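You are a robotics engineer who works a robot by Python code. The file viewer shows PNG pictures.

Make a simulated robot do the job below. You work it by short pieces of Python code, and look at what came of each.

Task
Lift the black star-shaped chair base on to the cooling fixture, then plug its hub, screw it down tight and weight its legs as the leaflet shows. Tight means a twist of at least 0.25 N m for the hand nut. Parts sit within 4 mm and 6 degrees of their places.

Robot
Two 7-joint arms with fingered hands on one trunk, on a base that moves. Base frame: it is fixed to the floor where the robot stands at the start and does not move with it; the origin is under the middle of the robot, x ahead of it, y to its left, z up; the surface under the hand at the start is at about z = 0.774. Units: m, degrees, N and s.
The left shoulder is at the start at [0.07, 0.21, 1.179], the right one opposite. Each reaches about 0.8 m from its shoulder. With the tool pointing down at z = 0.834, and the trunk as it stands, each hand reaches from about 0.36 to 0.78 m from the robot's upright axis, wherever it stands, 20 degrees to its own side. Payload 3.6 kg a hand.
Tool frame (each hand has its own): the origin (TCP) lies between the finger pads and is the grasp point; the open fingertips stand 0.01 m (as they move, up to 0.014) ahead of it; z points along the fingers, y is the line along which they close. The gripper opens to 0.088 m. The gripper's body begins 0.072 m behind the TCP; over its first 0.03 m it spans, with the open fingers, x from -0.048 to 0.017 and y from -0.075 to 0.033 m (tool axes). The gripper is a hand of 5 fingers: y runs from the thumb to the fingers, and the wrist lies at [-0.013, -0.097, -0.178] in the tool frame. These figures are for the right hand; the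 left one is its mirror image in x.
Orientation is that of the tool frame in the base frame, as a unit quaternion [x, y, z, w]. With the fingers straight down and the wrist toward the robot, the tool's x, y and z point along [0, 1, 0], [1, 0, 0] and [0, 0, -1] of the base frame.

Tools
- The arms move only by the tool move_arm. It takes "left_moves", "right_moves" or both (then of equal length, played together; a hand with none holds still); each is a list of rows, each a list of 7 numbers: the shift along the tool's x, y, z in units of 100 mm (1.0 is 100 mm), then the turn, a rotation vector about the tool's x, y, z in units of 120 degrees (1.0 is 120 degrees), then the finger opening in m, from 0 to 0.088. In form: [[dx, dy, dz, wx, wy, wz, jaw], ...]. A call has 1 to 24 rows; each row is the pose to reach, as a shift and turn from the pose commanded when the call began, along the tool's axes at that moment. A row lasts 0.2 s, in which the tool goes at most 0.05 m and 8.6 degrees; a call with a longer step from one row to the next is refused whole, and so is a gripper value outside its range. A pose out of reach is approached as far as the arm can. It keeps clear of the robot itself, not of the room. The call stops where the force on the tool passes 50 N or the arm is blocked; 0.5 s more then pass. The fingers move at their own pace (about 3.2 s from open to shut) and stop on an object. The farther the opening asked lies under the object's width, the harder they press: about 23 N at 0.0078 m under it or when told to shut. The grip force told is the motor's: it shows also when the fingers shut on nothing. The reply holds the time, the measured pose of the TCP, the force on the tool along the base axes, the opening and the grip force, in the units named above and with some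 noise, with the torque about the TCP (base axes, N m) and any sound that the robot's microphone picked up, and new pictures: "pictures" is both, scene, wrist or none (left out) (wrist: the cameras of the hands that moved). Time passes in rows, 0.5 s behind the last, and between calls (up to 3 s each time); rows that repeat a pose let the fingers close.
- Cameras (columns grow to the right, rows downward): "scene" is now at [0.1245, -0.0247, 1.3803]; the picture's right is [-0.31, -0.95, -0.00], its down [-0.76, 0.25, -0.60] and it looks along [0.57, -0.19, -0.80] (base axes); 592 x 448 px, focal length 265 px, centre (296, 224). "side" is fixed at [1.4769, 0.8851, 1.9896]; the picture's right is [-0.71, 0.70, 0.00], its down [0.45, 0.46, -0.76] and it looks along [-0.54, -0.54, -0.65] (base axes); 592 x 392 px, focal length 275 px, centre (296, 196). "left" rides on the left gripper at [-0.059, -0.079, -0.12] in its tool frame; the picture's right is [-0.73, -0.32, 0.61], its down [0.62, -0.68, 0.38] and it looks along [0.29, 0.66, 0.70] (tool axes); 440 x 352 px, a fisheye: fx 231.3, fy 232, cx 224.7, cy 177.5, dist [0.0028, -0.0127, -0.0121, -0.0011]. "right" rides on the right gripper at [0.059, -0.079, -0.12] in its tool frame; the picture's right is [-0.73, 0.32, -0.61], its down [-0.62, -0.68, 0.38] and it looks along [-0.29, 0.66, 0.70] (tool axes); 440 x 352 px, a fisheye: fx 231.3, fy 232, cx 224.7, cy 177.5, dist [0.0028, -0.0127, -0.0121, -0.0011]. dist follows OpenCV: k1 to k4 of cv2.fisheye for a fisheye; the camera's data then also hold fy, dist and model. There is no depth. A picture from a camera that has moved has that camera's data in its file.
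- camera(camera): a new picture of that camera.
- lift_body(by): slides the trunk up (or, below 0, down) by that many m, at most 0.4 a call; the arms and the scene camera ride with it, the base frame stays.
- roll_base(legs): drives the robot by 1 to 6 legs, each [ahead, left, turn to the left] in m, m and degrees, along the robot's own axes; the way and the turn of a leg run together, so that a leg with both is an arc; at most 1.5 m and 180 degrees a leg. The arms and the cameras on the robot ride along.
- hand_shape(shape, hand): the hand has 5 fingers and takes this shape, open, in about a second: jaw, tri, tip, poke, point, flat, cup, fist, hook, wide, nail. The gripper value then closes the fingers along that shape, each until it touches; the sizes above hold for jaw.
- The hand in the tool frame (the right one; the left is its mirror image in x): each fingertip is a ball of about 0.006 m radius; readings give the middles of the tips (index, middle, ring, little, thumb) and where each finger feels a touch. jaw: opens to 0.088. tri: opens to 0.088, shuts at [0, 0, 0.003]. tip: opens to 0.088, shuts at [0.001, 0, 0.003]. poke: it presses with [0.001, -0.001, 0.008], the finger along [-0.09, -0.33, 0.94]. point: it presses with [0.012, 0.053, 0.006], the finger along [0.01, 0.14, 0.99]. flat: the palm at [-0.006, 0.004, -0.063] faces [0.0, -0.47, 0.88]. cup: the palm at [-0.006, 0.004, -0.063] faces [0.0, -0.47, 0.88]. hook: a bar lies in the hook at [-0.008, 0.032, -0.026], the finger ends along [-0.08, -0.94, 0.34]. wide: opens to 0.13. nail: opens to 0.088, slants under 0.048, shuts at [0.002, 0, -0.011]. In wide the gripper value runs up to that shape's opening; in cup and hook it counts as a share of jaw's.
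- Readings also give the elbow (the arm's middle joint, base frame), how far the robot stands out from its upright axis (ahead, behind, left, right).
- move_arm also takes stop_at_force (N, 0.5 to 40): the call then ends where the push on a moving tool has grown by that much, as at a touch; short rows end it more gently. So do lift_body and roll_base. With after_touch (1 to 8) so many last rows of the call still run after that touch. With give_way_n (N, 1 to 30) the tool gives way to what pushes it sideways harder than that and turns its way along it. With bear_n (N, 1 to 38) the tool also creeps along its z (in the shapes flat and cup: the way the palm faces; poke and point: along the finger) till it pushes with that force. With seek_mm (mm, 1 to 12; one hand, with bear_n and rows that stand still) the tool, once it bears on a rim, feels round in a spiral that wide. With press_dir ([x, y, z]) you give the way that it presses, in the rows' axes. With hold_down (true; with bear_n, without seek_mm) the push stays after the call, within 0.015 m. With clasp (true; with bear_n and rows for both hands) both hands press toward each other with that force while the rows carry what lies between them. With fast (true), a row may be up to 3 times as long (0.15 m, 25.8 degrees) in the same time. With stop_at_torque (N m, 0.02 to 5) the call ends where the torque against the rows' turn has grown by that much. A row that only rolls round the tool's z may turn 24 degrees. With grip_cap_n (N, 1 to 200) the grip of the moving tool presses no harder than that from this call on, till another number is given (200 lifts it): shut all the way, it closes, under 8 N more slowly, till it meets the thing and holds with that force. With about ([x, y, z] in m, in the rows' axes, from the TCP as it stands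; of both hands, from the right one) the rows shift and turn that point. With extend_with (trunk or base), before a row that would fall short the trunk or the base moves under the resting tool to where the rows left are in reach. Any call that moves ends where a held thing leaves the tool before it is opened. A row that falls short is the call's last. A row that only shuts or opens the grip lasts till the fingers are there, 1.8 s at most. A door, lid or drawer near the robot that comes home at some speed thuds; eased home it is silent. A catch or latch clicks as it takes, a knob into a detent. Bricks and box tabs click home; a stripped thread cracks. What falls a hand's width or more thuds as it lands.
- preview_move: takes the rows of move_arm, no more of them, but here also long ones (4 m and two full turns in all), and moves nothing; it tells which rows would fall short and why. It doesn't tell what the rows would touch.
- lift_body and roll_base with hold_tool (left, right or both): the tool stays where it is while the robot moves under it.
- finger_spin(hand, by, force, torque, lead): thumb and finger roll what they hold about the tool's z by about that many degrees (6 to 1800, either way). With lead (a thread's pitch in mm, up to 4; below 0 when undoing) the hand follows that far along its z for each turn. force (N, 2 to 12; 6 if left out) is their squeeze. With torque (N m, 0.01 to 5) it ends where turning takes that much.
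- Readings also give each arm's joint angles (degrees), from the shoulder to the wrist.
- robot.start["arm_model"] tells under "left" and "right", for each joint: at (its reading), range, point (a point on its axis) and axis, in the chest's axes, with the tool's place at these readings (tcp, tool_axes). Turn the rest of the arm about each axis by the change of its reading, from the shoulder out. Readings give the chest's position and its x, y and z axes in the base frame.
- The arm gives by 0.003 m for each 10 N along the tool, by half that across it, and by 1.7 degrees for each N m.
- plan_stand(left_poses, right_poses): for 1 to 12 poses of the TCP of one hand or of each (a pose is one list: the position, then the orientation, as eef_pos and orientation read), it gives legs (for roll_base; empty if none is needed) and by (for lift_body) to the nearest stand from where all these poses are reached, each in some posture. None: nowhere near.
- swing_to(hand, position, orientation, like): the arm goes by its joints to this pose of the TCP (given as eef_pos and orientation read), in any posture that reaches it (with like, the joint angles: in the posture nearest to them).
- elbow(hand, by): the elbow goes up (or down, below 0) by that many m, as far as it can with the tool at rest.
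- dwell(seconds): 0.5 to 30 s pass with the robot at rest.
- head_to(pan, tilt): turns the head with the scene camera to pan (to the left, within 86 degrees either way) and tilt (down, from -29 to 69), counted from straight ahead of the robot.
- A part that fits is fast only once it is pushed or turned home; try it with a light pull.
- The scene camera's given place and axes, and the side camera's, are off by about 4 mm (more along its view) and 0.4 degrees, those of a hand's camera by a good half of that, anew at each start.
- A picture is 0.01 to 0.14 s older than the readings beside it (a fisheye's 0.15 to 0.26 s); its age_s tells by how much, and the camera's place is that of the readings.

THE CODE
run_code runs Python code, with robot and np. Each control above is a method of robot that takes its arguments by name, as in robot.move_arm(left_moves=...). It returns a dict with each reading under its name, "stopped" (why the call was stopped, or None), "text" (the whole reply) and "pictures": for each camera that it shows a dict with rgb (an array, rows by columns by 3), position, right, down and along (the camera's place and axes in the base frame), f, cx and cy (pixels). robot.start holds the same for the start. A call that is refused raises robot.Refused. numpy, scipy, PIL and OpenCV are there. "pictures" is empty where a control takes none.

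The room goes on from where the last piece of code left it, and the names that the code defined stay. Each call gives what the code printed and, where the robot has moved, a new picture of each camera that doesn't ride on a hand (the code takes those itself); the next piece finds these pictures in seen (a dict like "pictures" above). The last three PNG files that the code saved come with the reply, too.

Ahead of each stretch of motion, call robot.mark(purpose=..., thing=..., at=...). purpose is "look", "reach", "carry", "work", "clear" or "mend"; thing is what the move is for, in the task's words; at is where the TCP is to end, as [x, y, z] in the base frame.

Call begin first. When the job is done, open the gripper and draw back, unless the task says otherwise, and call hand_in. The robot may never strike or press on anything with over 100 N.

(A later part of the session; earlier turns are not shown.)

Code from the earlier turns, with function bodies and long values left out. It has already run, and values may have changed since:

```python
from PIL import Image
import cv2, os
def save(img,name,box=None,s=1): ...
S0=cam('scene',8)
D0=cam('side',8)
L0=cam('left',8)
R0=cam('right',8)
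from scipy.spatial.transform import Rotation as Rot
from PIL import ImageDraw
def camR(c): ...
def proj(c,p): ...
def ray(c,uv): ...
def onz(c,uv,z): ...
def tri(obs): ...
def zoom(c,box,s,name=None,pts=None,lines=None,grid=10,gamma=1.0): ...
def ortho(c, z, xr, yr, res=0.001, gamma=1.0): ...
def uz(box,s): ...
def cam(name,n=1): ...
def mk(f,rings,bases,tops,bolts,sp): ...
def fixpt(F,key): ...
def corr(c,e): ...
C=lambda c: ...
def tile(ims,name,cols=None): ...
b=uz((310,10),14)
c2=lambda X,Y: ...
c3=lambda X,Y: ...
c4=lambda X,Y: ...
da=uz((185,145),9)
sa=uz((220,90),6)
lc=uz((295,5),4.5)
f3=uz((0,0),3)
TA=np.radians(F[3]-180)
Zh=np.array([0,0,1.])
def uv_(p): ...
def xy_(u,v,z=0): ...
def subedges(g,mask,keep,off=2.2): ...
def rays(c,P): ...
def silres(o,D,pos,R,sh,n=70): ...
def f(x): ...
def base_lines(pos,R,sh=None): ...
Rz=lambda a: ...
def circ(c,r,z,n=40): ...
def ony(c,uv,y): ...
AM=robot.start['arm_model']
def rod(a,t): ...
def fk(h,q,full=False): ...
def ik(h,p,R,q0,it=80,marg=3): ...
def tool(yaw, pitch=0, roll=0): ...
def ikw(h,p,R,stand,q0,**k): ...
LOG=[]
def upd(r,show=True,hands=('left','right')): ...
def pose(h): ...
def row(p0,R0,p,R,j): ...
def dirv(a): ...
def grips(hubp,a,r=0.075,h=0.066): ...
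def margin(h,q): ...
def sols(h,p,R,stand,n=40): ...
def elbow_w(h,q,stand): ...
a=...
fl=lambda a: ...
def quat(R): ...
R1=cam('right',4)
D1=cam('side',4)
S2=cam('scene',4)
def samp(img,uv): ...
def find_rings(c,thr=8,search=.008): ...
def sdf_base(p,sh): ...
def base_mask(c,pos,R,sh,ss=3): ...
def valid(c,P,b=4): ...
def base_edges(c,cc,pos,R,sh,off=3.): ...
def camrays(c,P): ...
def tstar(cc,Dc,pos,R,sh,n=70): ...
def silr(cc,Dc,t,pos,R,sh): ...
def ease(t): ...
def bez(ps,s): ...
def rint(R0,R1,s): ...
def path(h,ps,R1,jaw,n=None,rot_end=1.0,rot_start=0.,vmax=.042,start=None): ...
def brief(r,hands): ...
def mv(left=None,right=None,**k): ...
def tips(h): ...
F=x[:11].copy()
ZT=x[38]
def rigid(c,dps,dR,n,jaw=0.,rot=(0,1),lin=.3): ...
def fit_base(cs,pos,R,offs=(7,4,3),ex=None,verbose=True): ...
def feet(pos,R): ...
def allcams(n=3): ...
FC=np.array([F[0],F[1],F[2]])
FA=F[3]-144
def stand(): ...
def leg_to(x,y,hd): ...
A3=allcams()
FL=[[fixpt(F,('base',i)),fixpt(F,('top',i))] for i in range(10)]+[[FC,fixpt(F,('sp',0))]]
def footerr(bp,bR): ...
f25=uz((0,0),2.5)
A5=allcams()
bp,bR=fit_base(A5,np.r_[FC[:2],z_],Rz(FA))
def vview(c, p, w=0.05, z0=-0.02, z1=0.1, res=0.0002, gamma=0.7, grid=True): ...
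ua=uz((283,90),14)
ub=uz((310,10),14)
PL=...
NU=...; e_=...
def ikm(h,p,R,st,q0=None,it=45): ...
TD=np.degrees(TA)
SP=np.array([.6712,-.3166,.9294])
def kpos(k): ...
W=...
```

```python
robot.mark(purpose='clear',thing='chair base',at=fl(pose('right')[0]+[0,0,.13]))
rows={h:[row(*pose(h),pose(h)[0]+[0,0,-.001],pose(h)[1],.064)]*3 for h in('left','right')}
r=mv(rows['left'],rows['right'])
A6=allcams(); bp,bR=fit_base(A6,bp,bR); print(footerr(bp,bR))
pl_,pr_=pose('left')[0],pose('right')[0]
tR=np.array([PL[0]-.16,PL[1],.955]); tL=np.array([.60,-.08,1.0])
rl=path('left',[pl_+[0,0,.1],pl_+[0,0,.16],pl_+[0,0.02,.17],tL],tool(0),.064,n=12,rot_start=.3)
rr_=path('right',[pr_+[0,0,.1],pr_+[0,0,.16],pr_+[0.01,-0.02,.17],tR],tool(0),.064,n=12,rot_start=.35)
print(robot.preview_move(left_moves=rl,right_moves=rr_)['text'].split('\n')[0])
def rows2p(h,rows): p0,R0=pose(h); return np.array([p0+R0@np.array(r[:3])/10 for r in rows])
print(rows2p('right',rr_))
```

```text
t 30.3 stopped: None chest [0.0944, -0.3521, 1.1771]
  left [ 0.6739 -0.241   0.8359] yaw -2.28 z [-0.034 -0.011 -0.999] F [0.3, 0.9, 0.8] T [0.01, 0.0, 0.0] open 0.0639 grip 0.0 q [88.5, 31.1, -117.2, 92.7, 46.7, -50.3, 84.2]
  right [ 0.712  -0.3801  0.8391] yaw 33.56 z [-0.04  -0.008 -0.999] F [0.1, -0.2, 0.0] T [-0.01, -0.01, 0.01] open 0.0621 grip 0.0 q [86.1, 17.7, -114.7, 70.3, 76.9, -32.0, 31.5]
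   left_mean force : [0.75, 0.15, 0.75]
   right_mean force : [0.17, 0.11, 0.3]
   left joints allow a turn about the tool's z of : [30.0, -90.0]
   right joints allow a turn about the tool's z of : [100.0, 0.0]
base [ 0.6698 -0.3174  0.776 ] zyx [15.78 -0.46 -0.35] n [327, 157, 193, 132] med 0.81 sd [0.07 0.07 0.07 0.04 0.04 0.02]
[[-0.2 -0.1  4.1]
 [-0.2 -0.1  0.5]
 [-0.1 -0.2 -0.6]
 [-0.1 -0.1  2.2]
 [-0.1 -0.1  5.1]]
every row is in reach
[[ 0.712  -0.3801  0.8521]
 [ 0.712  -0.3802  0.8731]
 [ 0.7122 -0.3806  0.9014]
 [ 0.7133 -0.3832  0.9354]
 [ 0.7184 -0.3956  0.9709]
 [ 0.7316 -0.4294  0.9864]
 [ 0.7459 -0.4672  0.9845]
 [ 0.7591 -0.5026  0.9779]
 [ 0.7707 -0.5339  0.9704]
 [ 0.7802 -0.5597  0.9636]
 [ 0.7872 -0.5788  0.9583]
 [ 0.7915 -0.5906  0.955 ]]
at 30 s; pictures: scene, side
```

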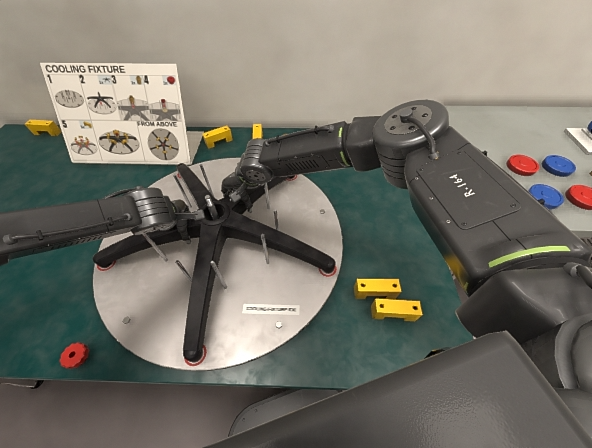

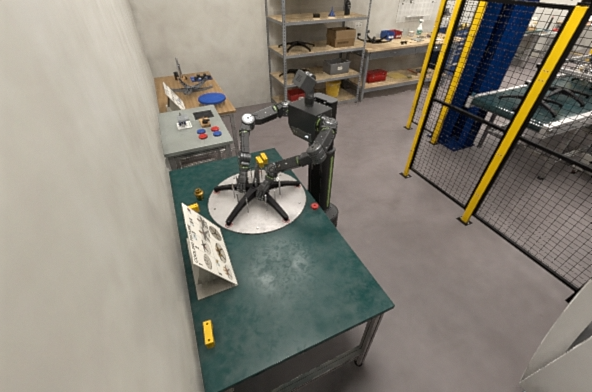

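```python
robot.mark(purpose='clear',thing='chair base',at=fl(tR))
r=mv(rl,rr_)
A7=allcams(); bp,bR=fit_base(A7,bp,bR); print(footerr(bp,bR))
for c in A7[:3]: fit_base([c,A7[3]],bp,bR,offs=(3,))
BL=base_lines(FC,Rz(FA))
zoom(C(A7[0]),(80,140,360,380),5,'a.png',gamma=.6,grid=0,lines=[b_ for i,b_ in enumerate(BL) if i%5==4])
zoom(C(A7[1]),(0,0,440,352),3,'l.png',gamma=.6,grid=0,lines=FL); zoom(C(A7[2]),(0,0,440,352),3,'r.png',gamma=.6,grid=0,lines=FL)
```

```text
t 33.3 stopped: None chest [0.094, -0.3513, 1.1769]
  left [ 0.5999 -0.0793  1.0006] yaw -0.16 z [ 0.001 -0.004 -1.   ] F [-0.3, -0.5, -0.3] T [-0.01, -0.01, -0.02] open 0.0637 grip 0.0 q [112.9, 69.4, -116.0, 120.9, 62.5, -60.1, 60.4]
  right [ 0.79   -0.5912  0.9517] yaw 0.32 z [-0.     0.003 -1.   ] F [-0.6, 0.1, 0.3] T [0.0, -0.01, -0.02] open 0.0621 grip 0.1 q [97.3, 33.8, -113.4, 65.2, 80.4, -43.8, 40.1]
   left joints allow a turn about the tool's z of : [110.0, -80.0]
   right joints allow a turn about the tool's z of : [70.0, -50.0]
base [ 0.6694 -0.3179  0.774 ] zyx [15.89  0.37  0.11] n [403, 243, 106, 139] med 0.79 sd [0.07 0.08 0.11 0.04 0.03 0.02]
[[-0.6  0.  -1.5]
 [-1.1 -0.6  0.7]
 [-0.7 -1.1  2.1]
 [ 0.  -1.   0.9]
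 [ 0.  -0.2 -1.4]]
base [ 0.6701 -0.3182  0.7751] zyx [15.84 -0.07  0.06] n [402, 138] med 0.48 sd [0.11 0.1  0.12 0.04 0.05 0.02]
base [ 0.6692 -0.3161  0.7733] zyx [15.72  0.16 -0.06] n [244, 138] med 0.73 sd [0.18 0.17 0.24 0.07 0.07 0.05]
base [ 0.6688 -0.3197  0.7754] zyx [15.74  0.11 -0.44] n [108, 138] med 0.44 sd [0.27 0.29 0.28 0.13 0.08 0.06]
at 33 s; pictures: scene, side, a.png, l.png, r.png
```

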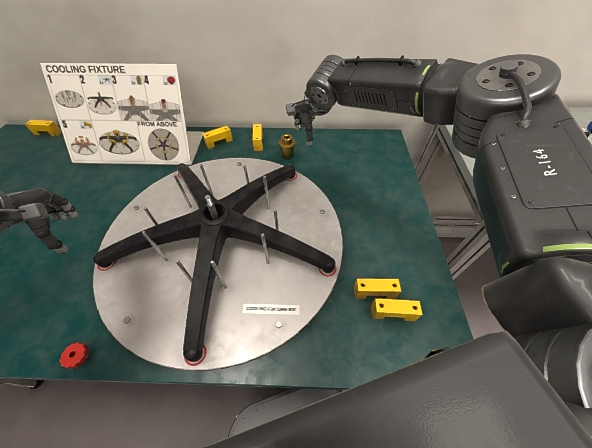

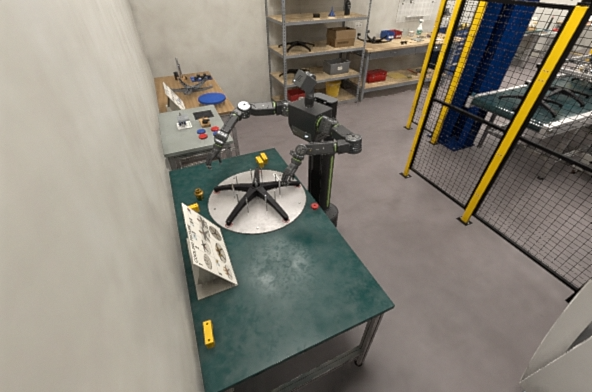

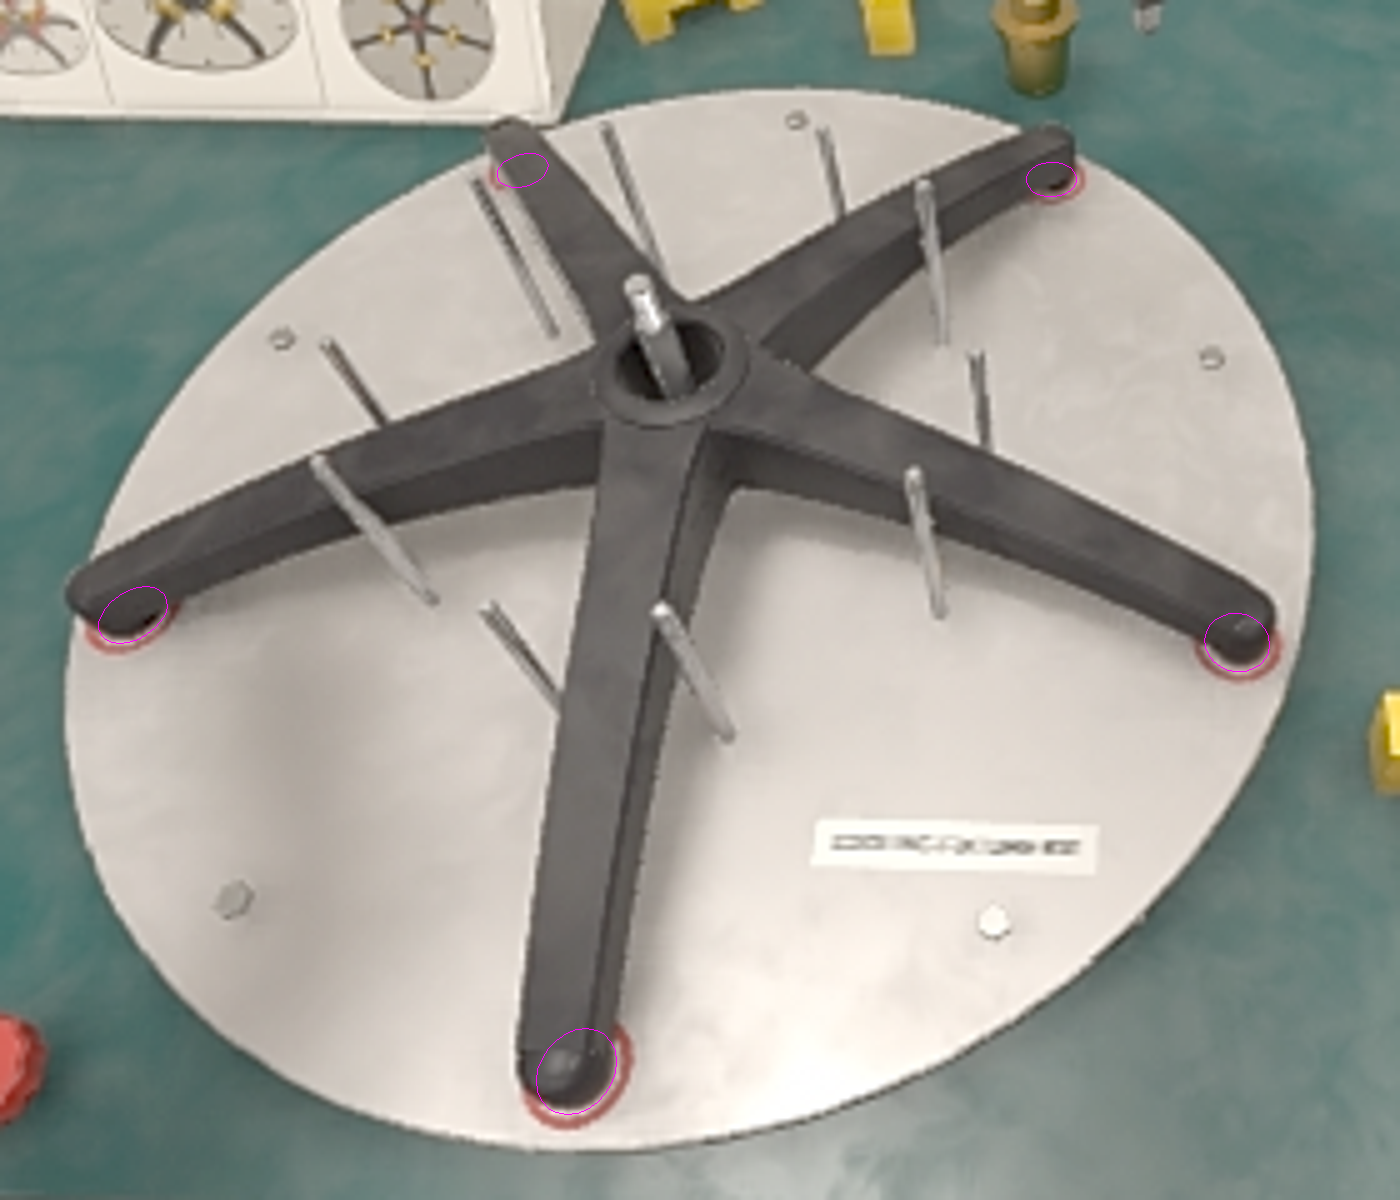

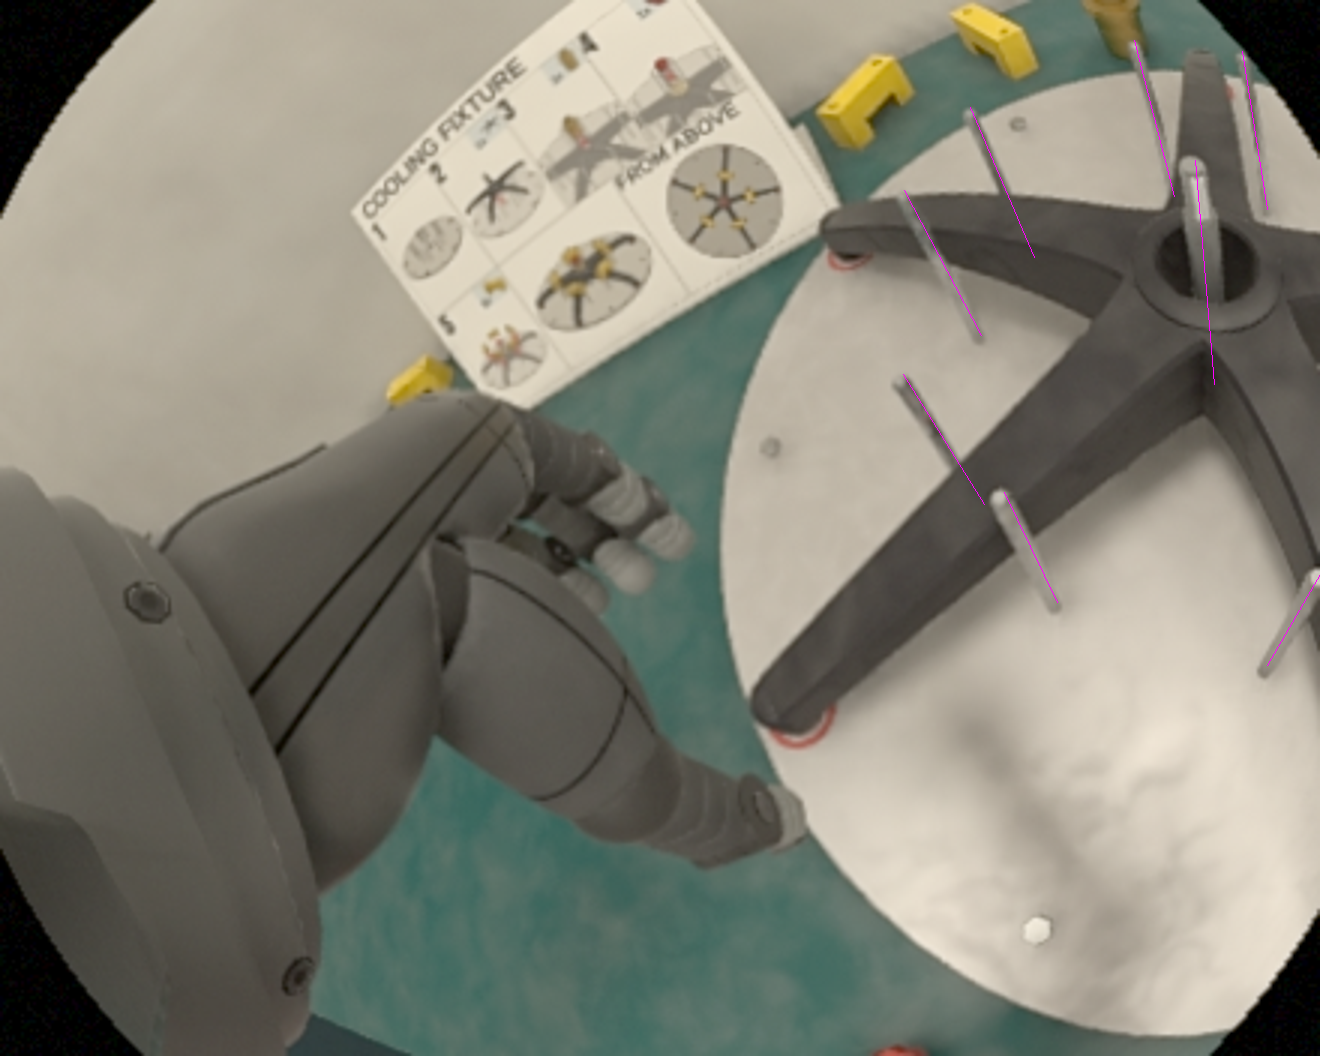

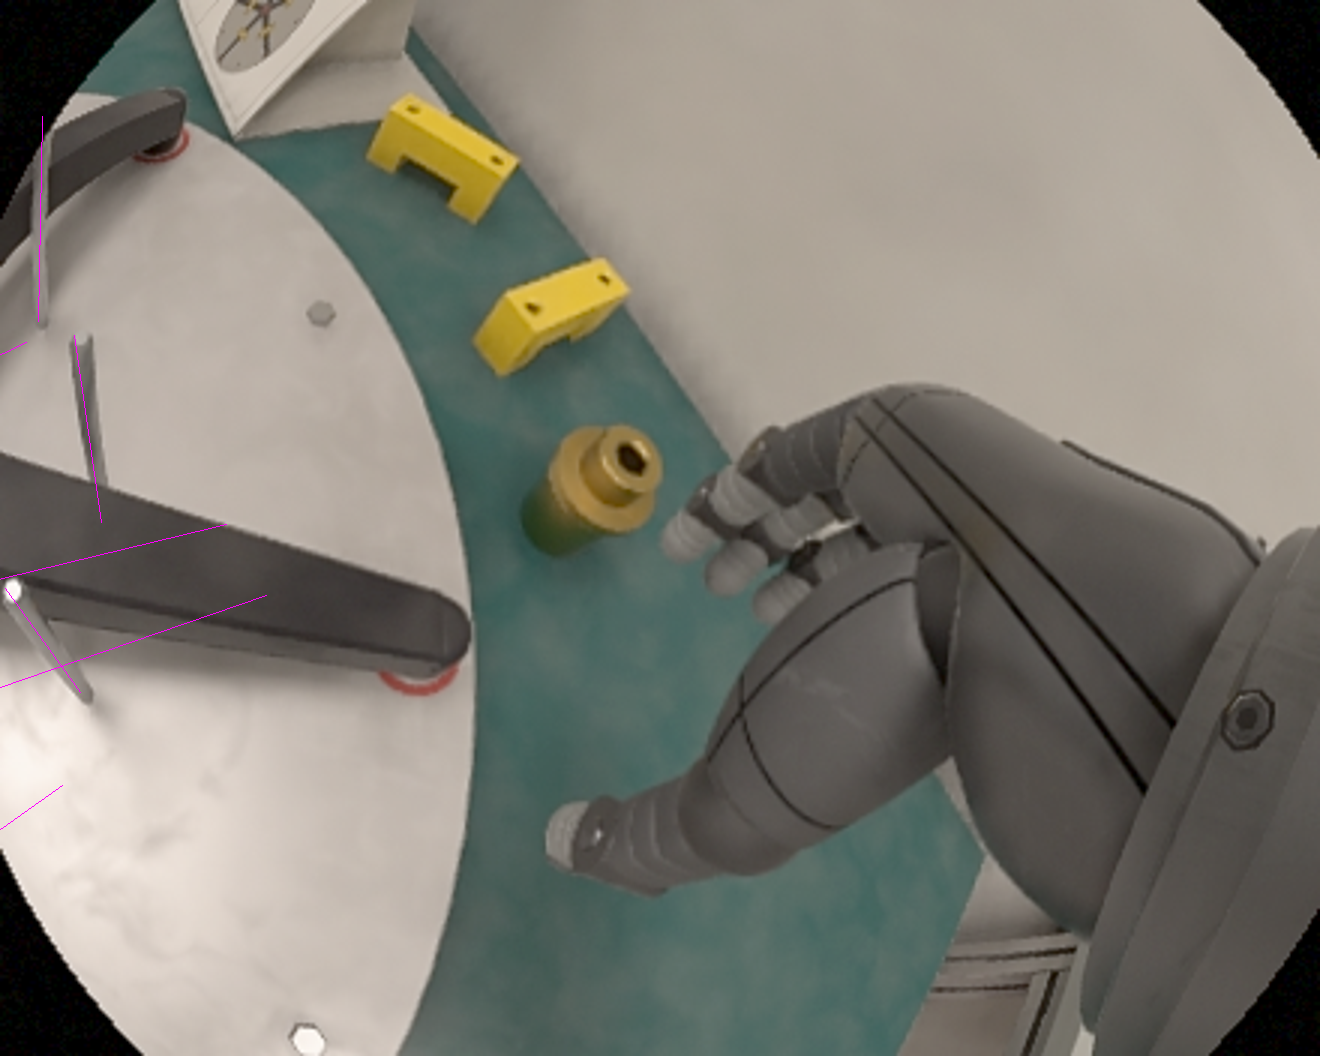

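```python
robot.mark(purpose='reach',thing='hub plug',at=fl(np.r_[PL[:2],.832]))
r=upd(robot.roll_base(legs=[leg_to(.25,-.353,stand()[2])]),False); brief(r,['right']); print(stand())
r=upd(robot.hand_shape(shape='tri',hand='right'),False); brief(r,['right']); print(r['right_fingertips'])
A8=allcams()
def plug_lines(p,R=np.eye(3)): return [circ((0,0),r_,z_)@R.T+p for r_,z_ in[(.017,0),(.009,0),(.017,-.021),(.029,-.021),(.021,-.077)]]
zoom(C(A8[2]),(0,0,440,352),3,'r.png',gamma=.7,grid=0,lines=plug_lines(PL),pts=tips('right'))
uv=proj(C(A8[2]),PL); zoom(C(A8[2]),(uv[0]-45,uv[1]-45,uv[0]+45,uv[1]+45),10,'a.png',gamma=.7,grid=5,lines=plug_lines(PL))
```

```text
t 35.6 stopped: None chest [0.2546, -0.3502, 1.1765]
  right [ 0.9507 -0.5888  0.9538] yaw 0.49 z [ 0.001  0.001 -1.   ] F [-0.7, 0.0, -0.3] T [-0.01, -0.04, 0.0] open 0.0621 grip 0.0 q [97.4, 33.9, -113.5, 65.3, 80.3, -43.8, 40.2]
[ 0.2502 -0.3528 -0.5   ]
t 36.5 stopped: None chest [0.2534, -0.3508, 1.1763]
  right [ 0.9499 -0.5895  0.9537] yaw 0.49 z [ 0.001  0.001 -1.   ] F [0.0, 0.0, -0.4] T [0.03, 0.0, -0.01] open 0.0871 grip 0.1 q [97.3, 33.8, -113.5, 65.3, 80.3, -43.8, 40.2]
[[0.0068, 0.0485, 0.003], [-0.0076, 0.0486, 0.0046], [-0.0214, -0.0072, -0.0419], [-0.0306, -0.007, -0.0471], [-0.0002, -0.0498, 0.001]]
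at 36 s; pictures: scene, side, r.png, a.png
```

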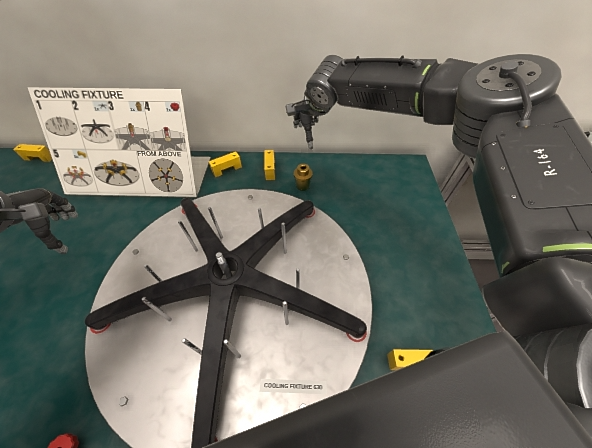

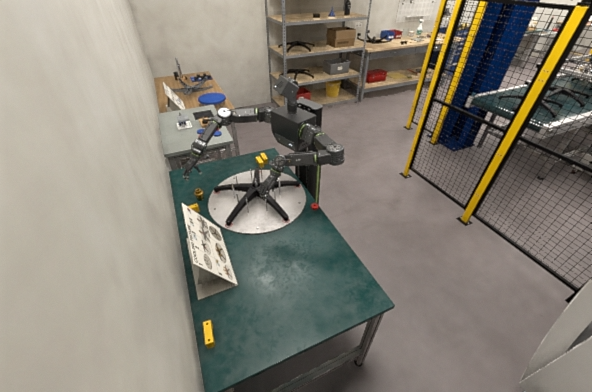

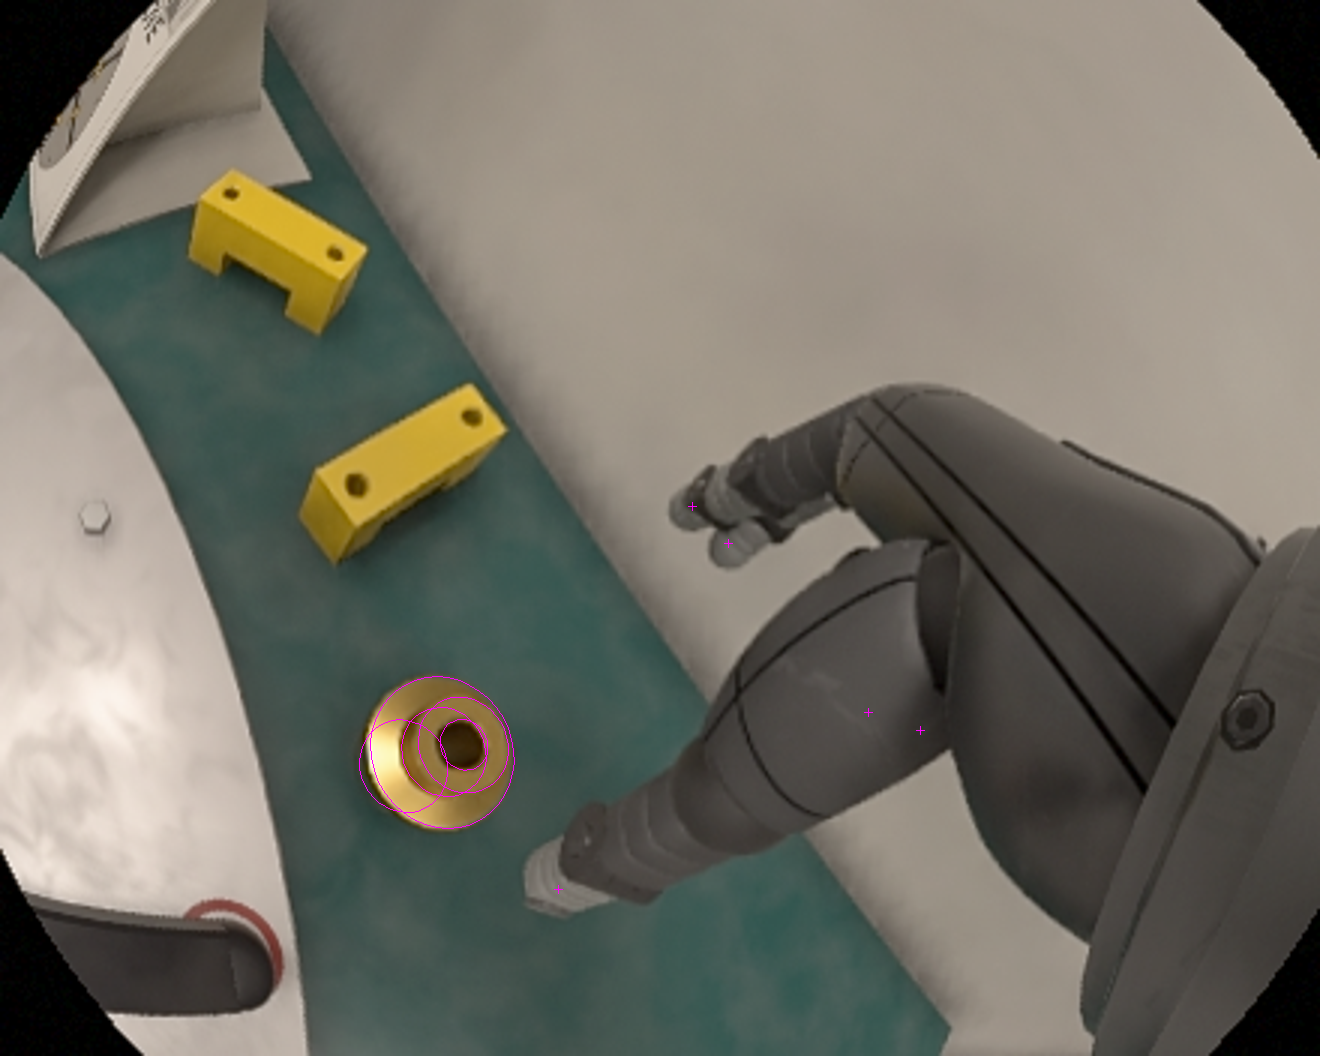

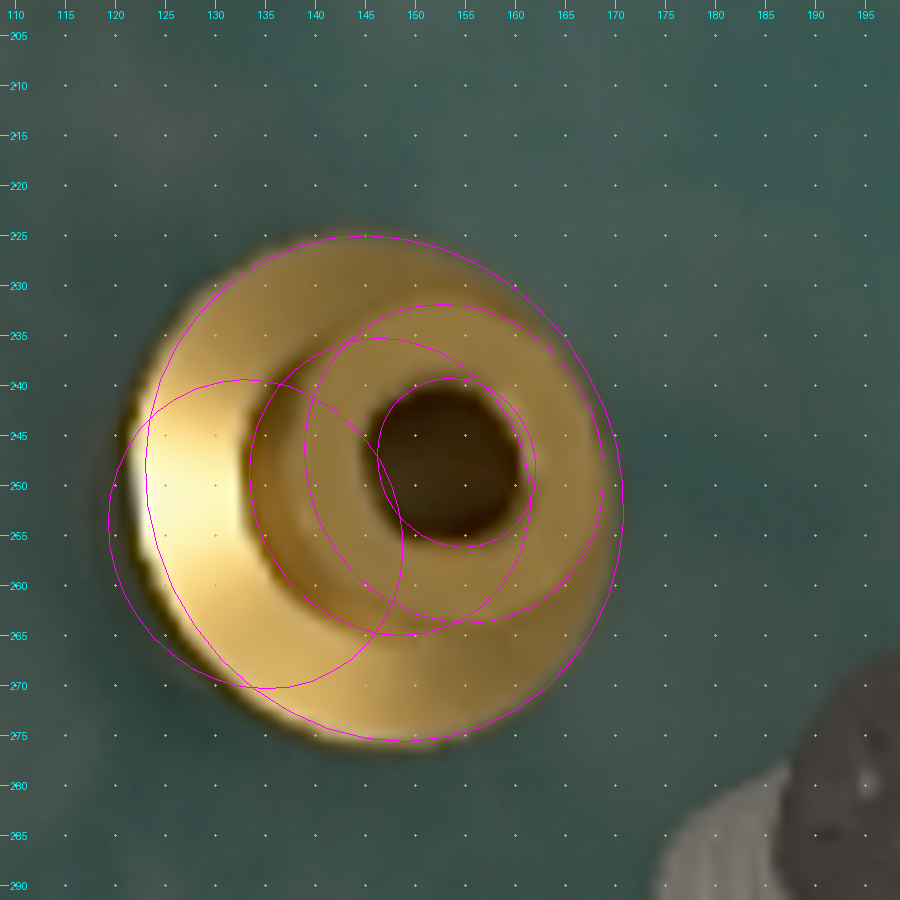

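```python
PL2,e_=tri([(C(A8[2]),(153,248)),(C(A7[2]),f3(631,458))]); print(PL2,e_,PL)
PL=np.r_[onz(C(A8[2]),(153,248),.8385)]; print(PL)
g=PL+[0,0,-.0075]
r=mv(right=path('right',[g+[0,0,.06],g],tool(0),.054,n=8))
print(g)
Rg=cam('right',3)
if r['stopped'] is None and np.linalg.norm(r['right_contact_force'])<3:
    r=mv(right=[row(*pose('right'),g,tool(0),0.)]*3); print(r['right_fingertips'])
Rg2=cam('right',3)
tile([zoom(C(c),(130,130,290,310),4.5,gamma=.7,grid=0,lines=plug_lines(PL)) for c in(Rg,Rg2)],'a.png')
```

```text
[ 0.9506 -0.5908  0.8382] [ 1.1  0.6 -1.4 -0.8] [ 0.9515 -0.5906  0.8381]
[ 0.9503 -0.5894  0.8385]
t 38.5 stopped: None chest [0.2535, -0.3507, 1.1767]
  right [ 0.9512 -0.5882  0.8301] yaw 0.00 z [-0.007  0.001 -1.   ] F [-0.1, 0.4, 0.2] T [-0.04, -0.01, 0.03] open 0.0539 grip 0.2 q [83.3, 27.9, -114.7, 53.6, 75.7, -32.5, 42.5]
   right joints allow a turn about the tool's z of : [60.0, 0.0]
[ 0.9503 -0.5894  0.831 ]
t 39.6 stopped: None chest [0.2534, -0.3507, 1.1767]
  right [ 0.9511 -0.5901  0.8305] yaw 0.08 z [ 0.004 -0.001 -1.   ] F [0.6, 0.5, -0.1] T [0.0, 0.02, -0.02] open 0.0304 grip 0.1 q [83.5, 28.4, -115.1, 54.6, 74.3, -32.1, 43.9]
   left_mean force : [-0.33, 0.26, 0.39]
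   right_mean force : [-0.02, -0.15, 0.09]
   right joints allow a turn about the tool's z of : [60.0, 0.0]
[[0.0071, 0.0185, 0.0032], [-0.0072, 0.0186, 0.0028], [-0.0208, -0.0056, -0.0467], [-0.0307, -0.0073, -0.0529], [0.0001, -0.0214, 0.0018]]
at 40 s; pictures: scene, side, a.png
```

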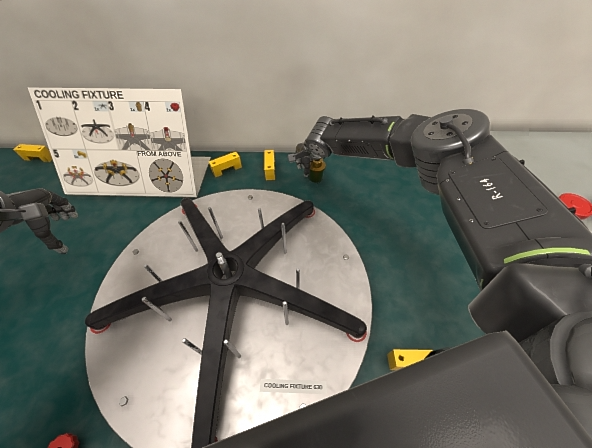

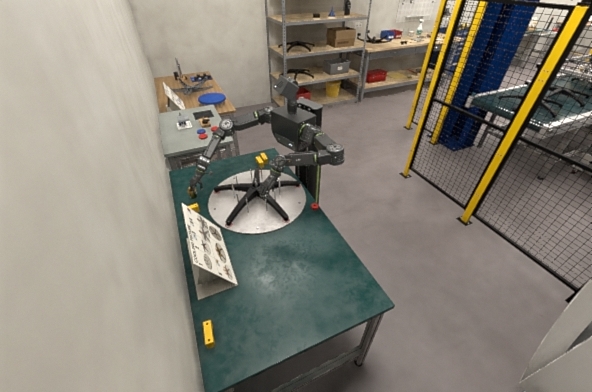

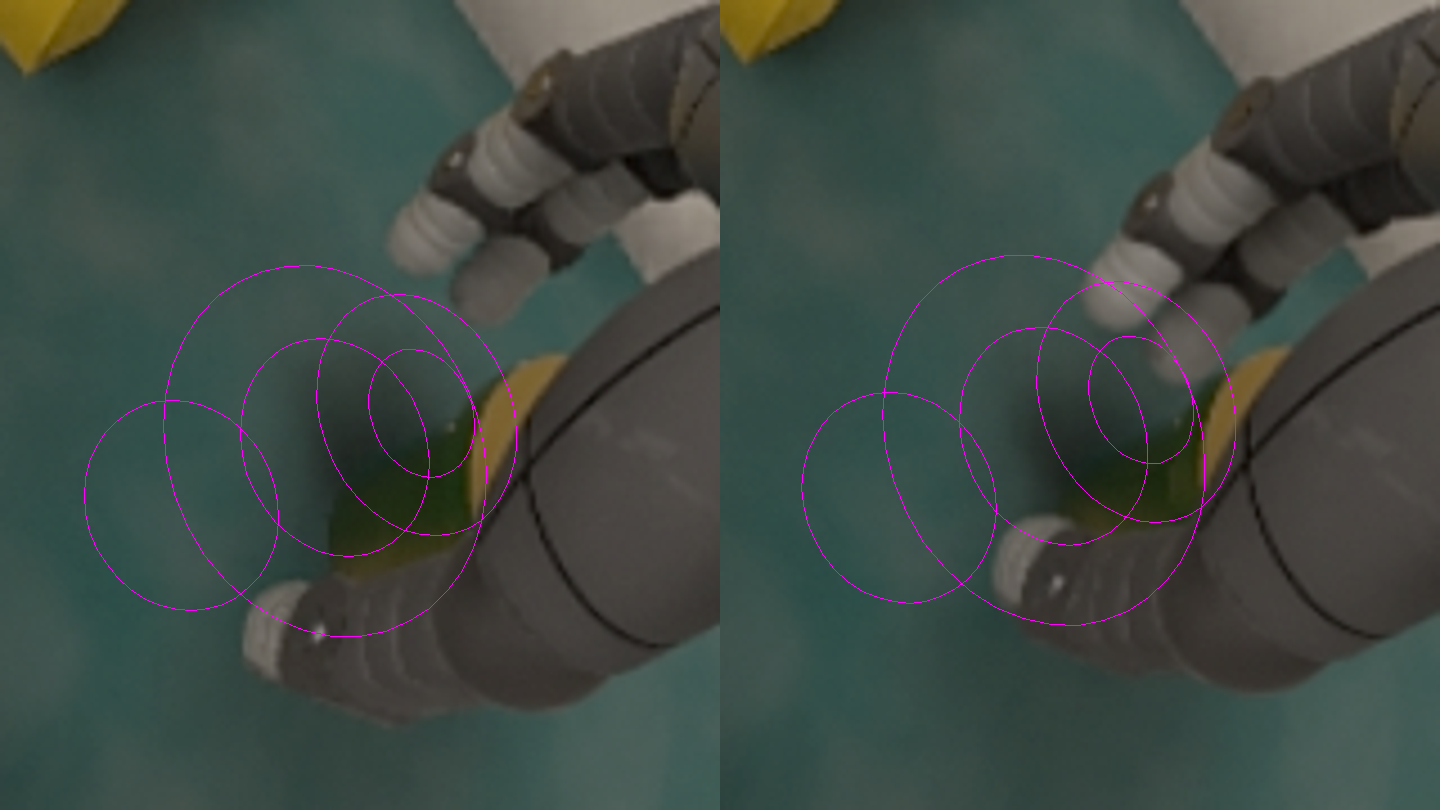

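```python
A9=allcams()
uv=proj(C(A9[0]),PL); uv2=proj(C(A9[3]),PL)
tile([zoom(C(A8[0]),(uv[0]-45,uv[1]-30,uv[0]+45,uv[1]+45),7,gamma=.7,grid=10),zoom(C(A9[0]),(uv[0]-45,uv[1]-30,uv[0]+45,uv[1]+45),7,gamma=.7,grid=10),
zoom(C(A8[3]),(uv2[0]-25,uv2[1]-25,uv2[0]+27,uv2[1]+19),12,gamma=.7,grid=10),zoom(C(A9[3]),(uv2[0]-25,uv2[1]-25,uv2[0]+27,uv2[1]+19),12,gamma=.7,grid=10)],'a.png',2)
zoom(C(A9[2]),(0,0,440,352),3,'r.png',gamma=.7,grid=0)
zoom(C(A9[1]),(0,0,440,352),3,'l.png',gamma=.7,grid=0)
print(LOG[-2]['text']); print(uv,uv2)
```

```text
clock: 38.5
left_eef_pos: [0.7597, -0.0777, 1.0006]
left_orientation: [0.707, 0.707, 0.0, 0.001]
left_contact_force: [-0.4, -0.2, -0.4]
left_wrist_torque: [0.04, 0.02, 0.01]
left_opening: 0.0637
left_grip_force: 0.0
left_shape: jaw
left_fingertips: [[-0.0051, 0.0378, 0.0027], [0.0095, 0.0377, 0.0026], [0.0221, 0.0381, -0.0003], [0.0367, 0.0386, -0.0109], [0.0, -0.0392, 0.0023]]
left_joint angles: [112.9, 69.3, -116.0, 120.9, 62.5, -60.2, 60.5]
left_elbow: [0.4477, 0.1368, 1.2159]
right_eef_pos: [0.9512, -0.5882, 0.8301]
right_orientation: [0.707, 0.707, -0.002, -0.003]
right_contact_force: [-0.1, 0.4, 0.2]
right_wrist_torque: [-0.04, -0.01, 0.03]
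right_opening: 0.0539
right_grip_force: 0.2
right_shape: tri
right_fingertips: [[0.0072, 0.0322, 0.0035], [-0.0071, 0.0319, 0.0034], [-0.0208, -0.0056, -0.0467], [-0.0307, -0.0073, -0.0529], [-0.0001, -0.0344, 0.0024]]
right_joint angles: [83.3, 27.9, -114.7, 53.6, 75.7, -32.5, 42.5]
right_elbow: [0.5973, -0.6818, 1.1322]
right joints allow a turn about the tool's z of: [60.0, 0.0]
trunk travel left (down, up): [-0.713, 0.227]
robot x, y, heading: [0.2502, -0.3528, -0.5]
stands out: [0.762, 0.267, 0.56, 0.403]
chest position: [0.2535, -0.3507, 1.1767]
chest axes: [[1.0, -0.0052, -0.0032], [0.0052, 1.0, -0.0005], [0.0033, 0.0005, 1.0]]
head pan, tilt: [-18.1, 52.9]
[302.3151 167.5761] [197.5103 189.7831]
at 40 s; pictures: a.png, r.png, l.png
```

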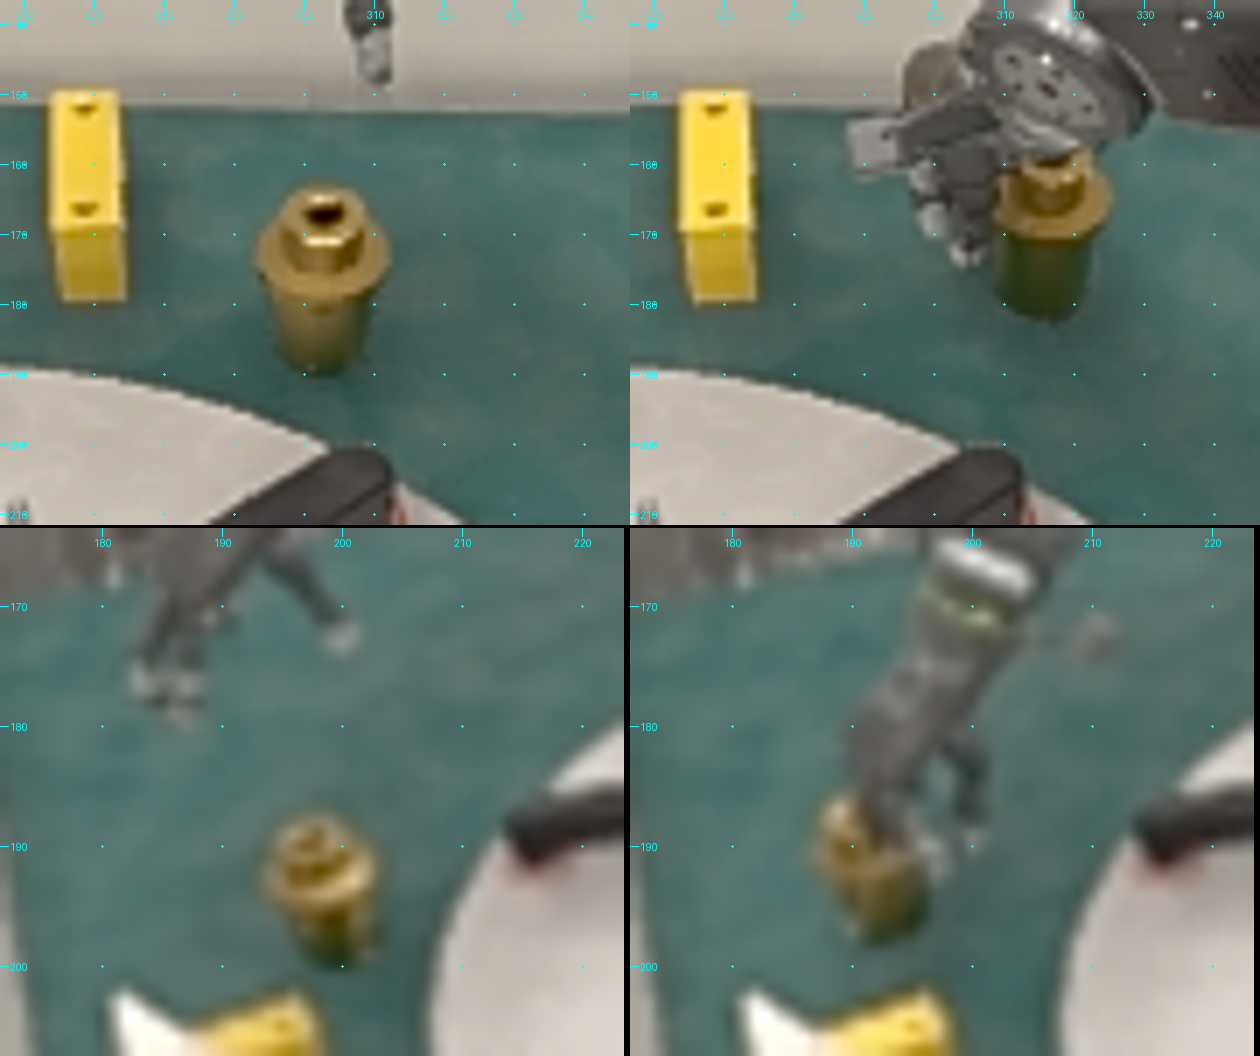

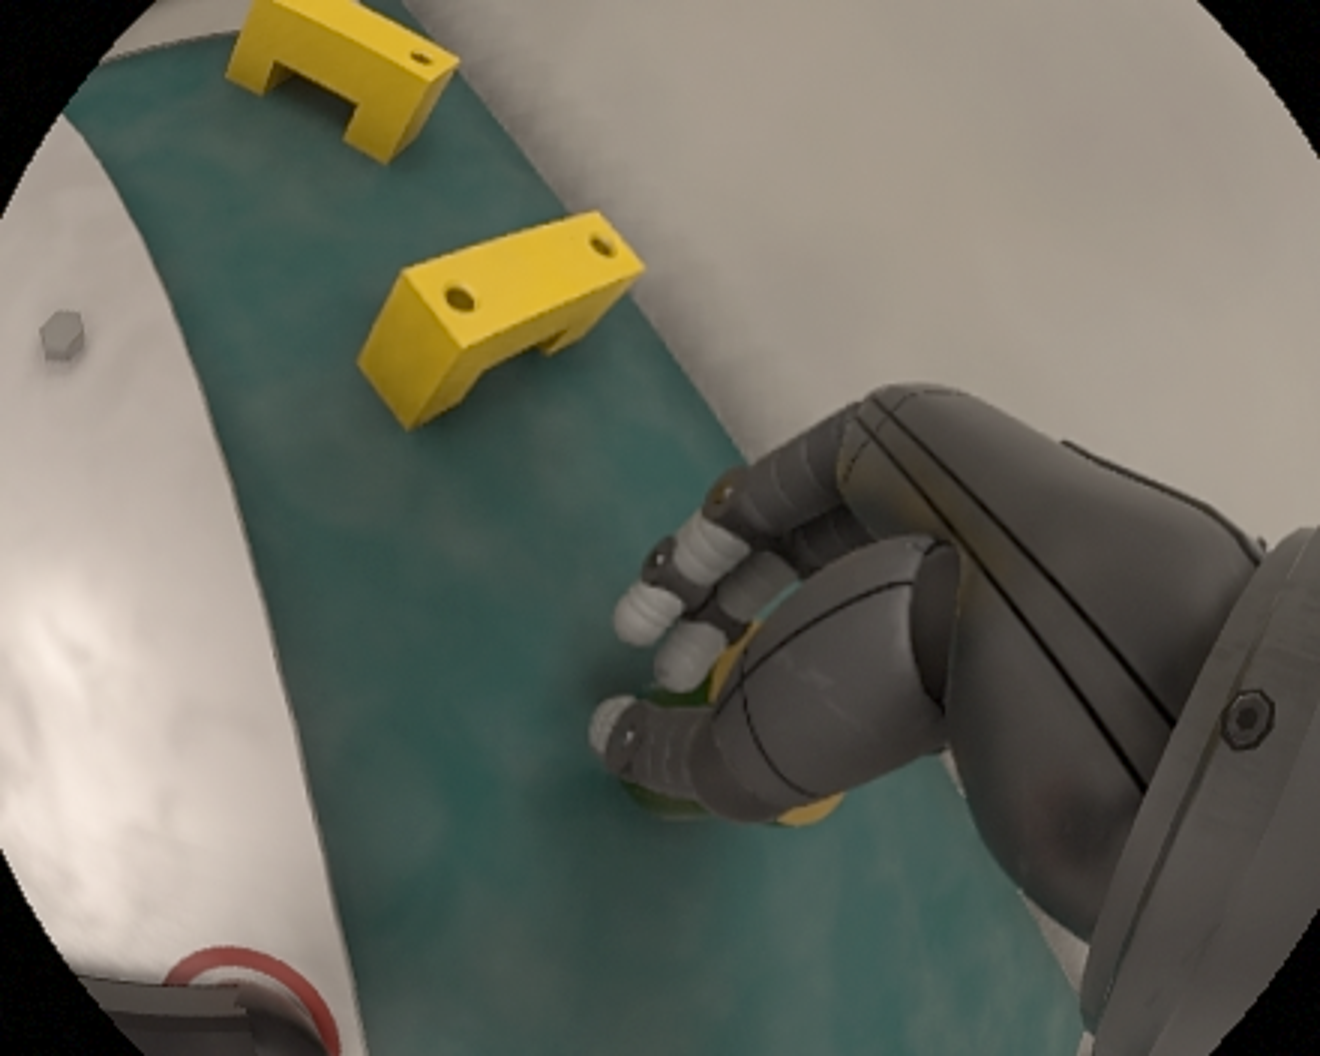

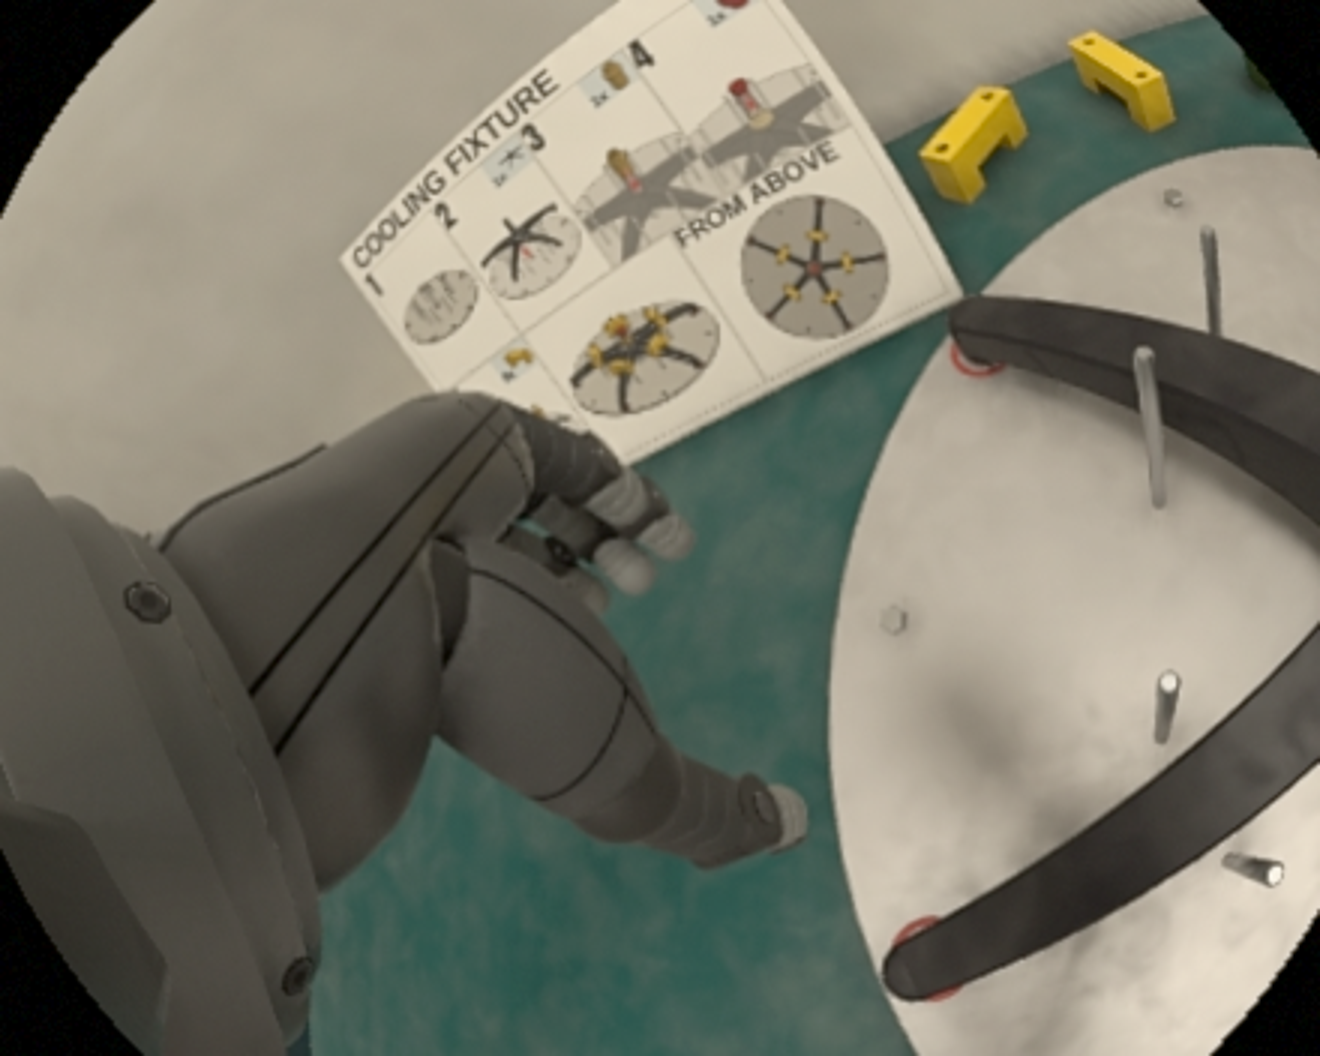

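```python
p_old=onz(C(A8[0]),(302.6,172.0),.8165); p_new=onz(C(A9[0]),(316.3,164.5),.8165); print(p_old,p_new,onz(C(A8[0]),(302,190),ZT),onz(C(A9[0]),(315,182.3),ZT))
PL=PL+p_new-p_old; print(PL)
g=PL+[0,0,-.0075]; p0=pose('right')[0]
robot.mark(purpose='mend',thing='hub plug',at=fl(g))
tile([zoom(C(A9[2]),(150,150,330,320),4,gamma=.7,grid=0,lines=plug_lines(PL)),zoom(C(Rg),(150,150,330,320),4,gamma=.7,grid=0,lines=plug_lines(PL))],'b.png')
r=mv(right=path('right',[p0+[0,0,.04],g+[0,0,.055],g+[0,0,.035]],tool(0),.056,n=9))
Rg=cam('right',3); print(g)
zoom(C(Rg),(110,130,290,310),5,'a.png',gamma=.7,grid=10,lines=plug_lines(PL))
```

```text
[ 0.954  -0.5921  0.8165] [ 0.9729 -0.6445  0.8165] [ 0.9316 -0.5832  0.762 ] [ 0.9509 -0.6348  0.762 ]
[ 0.9693 -0.6418  0.8385]
t 42.8 stopped: None chest [0.2535, -0.3509, 1.1767]
  right [ 0.9699 -0.6419  0.8663] yaw 0.08 z [ 0.003  0.    -1.   ] F [0.4, -0.3, -0.1] T [-0.01, 0.01, 0.0] open 0.0549 grip 0.0 q [83.5, 30.7, -108.0, 46.4, 85.8, -35.3, 23.9]
   right joints allow a turn about the tool's z of : [50.0, 0.0]
[ 0.9693 -0.6418  0.831 ]
at 43 s; pictures: scene, side, b.png, a.png
```

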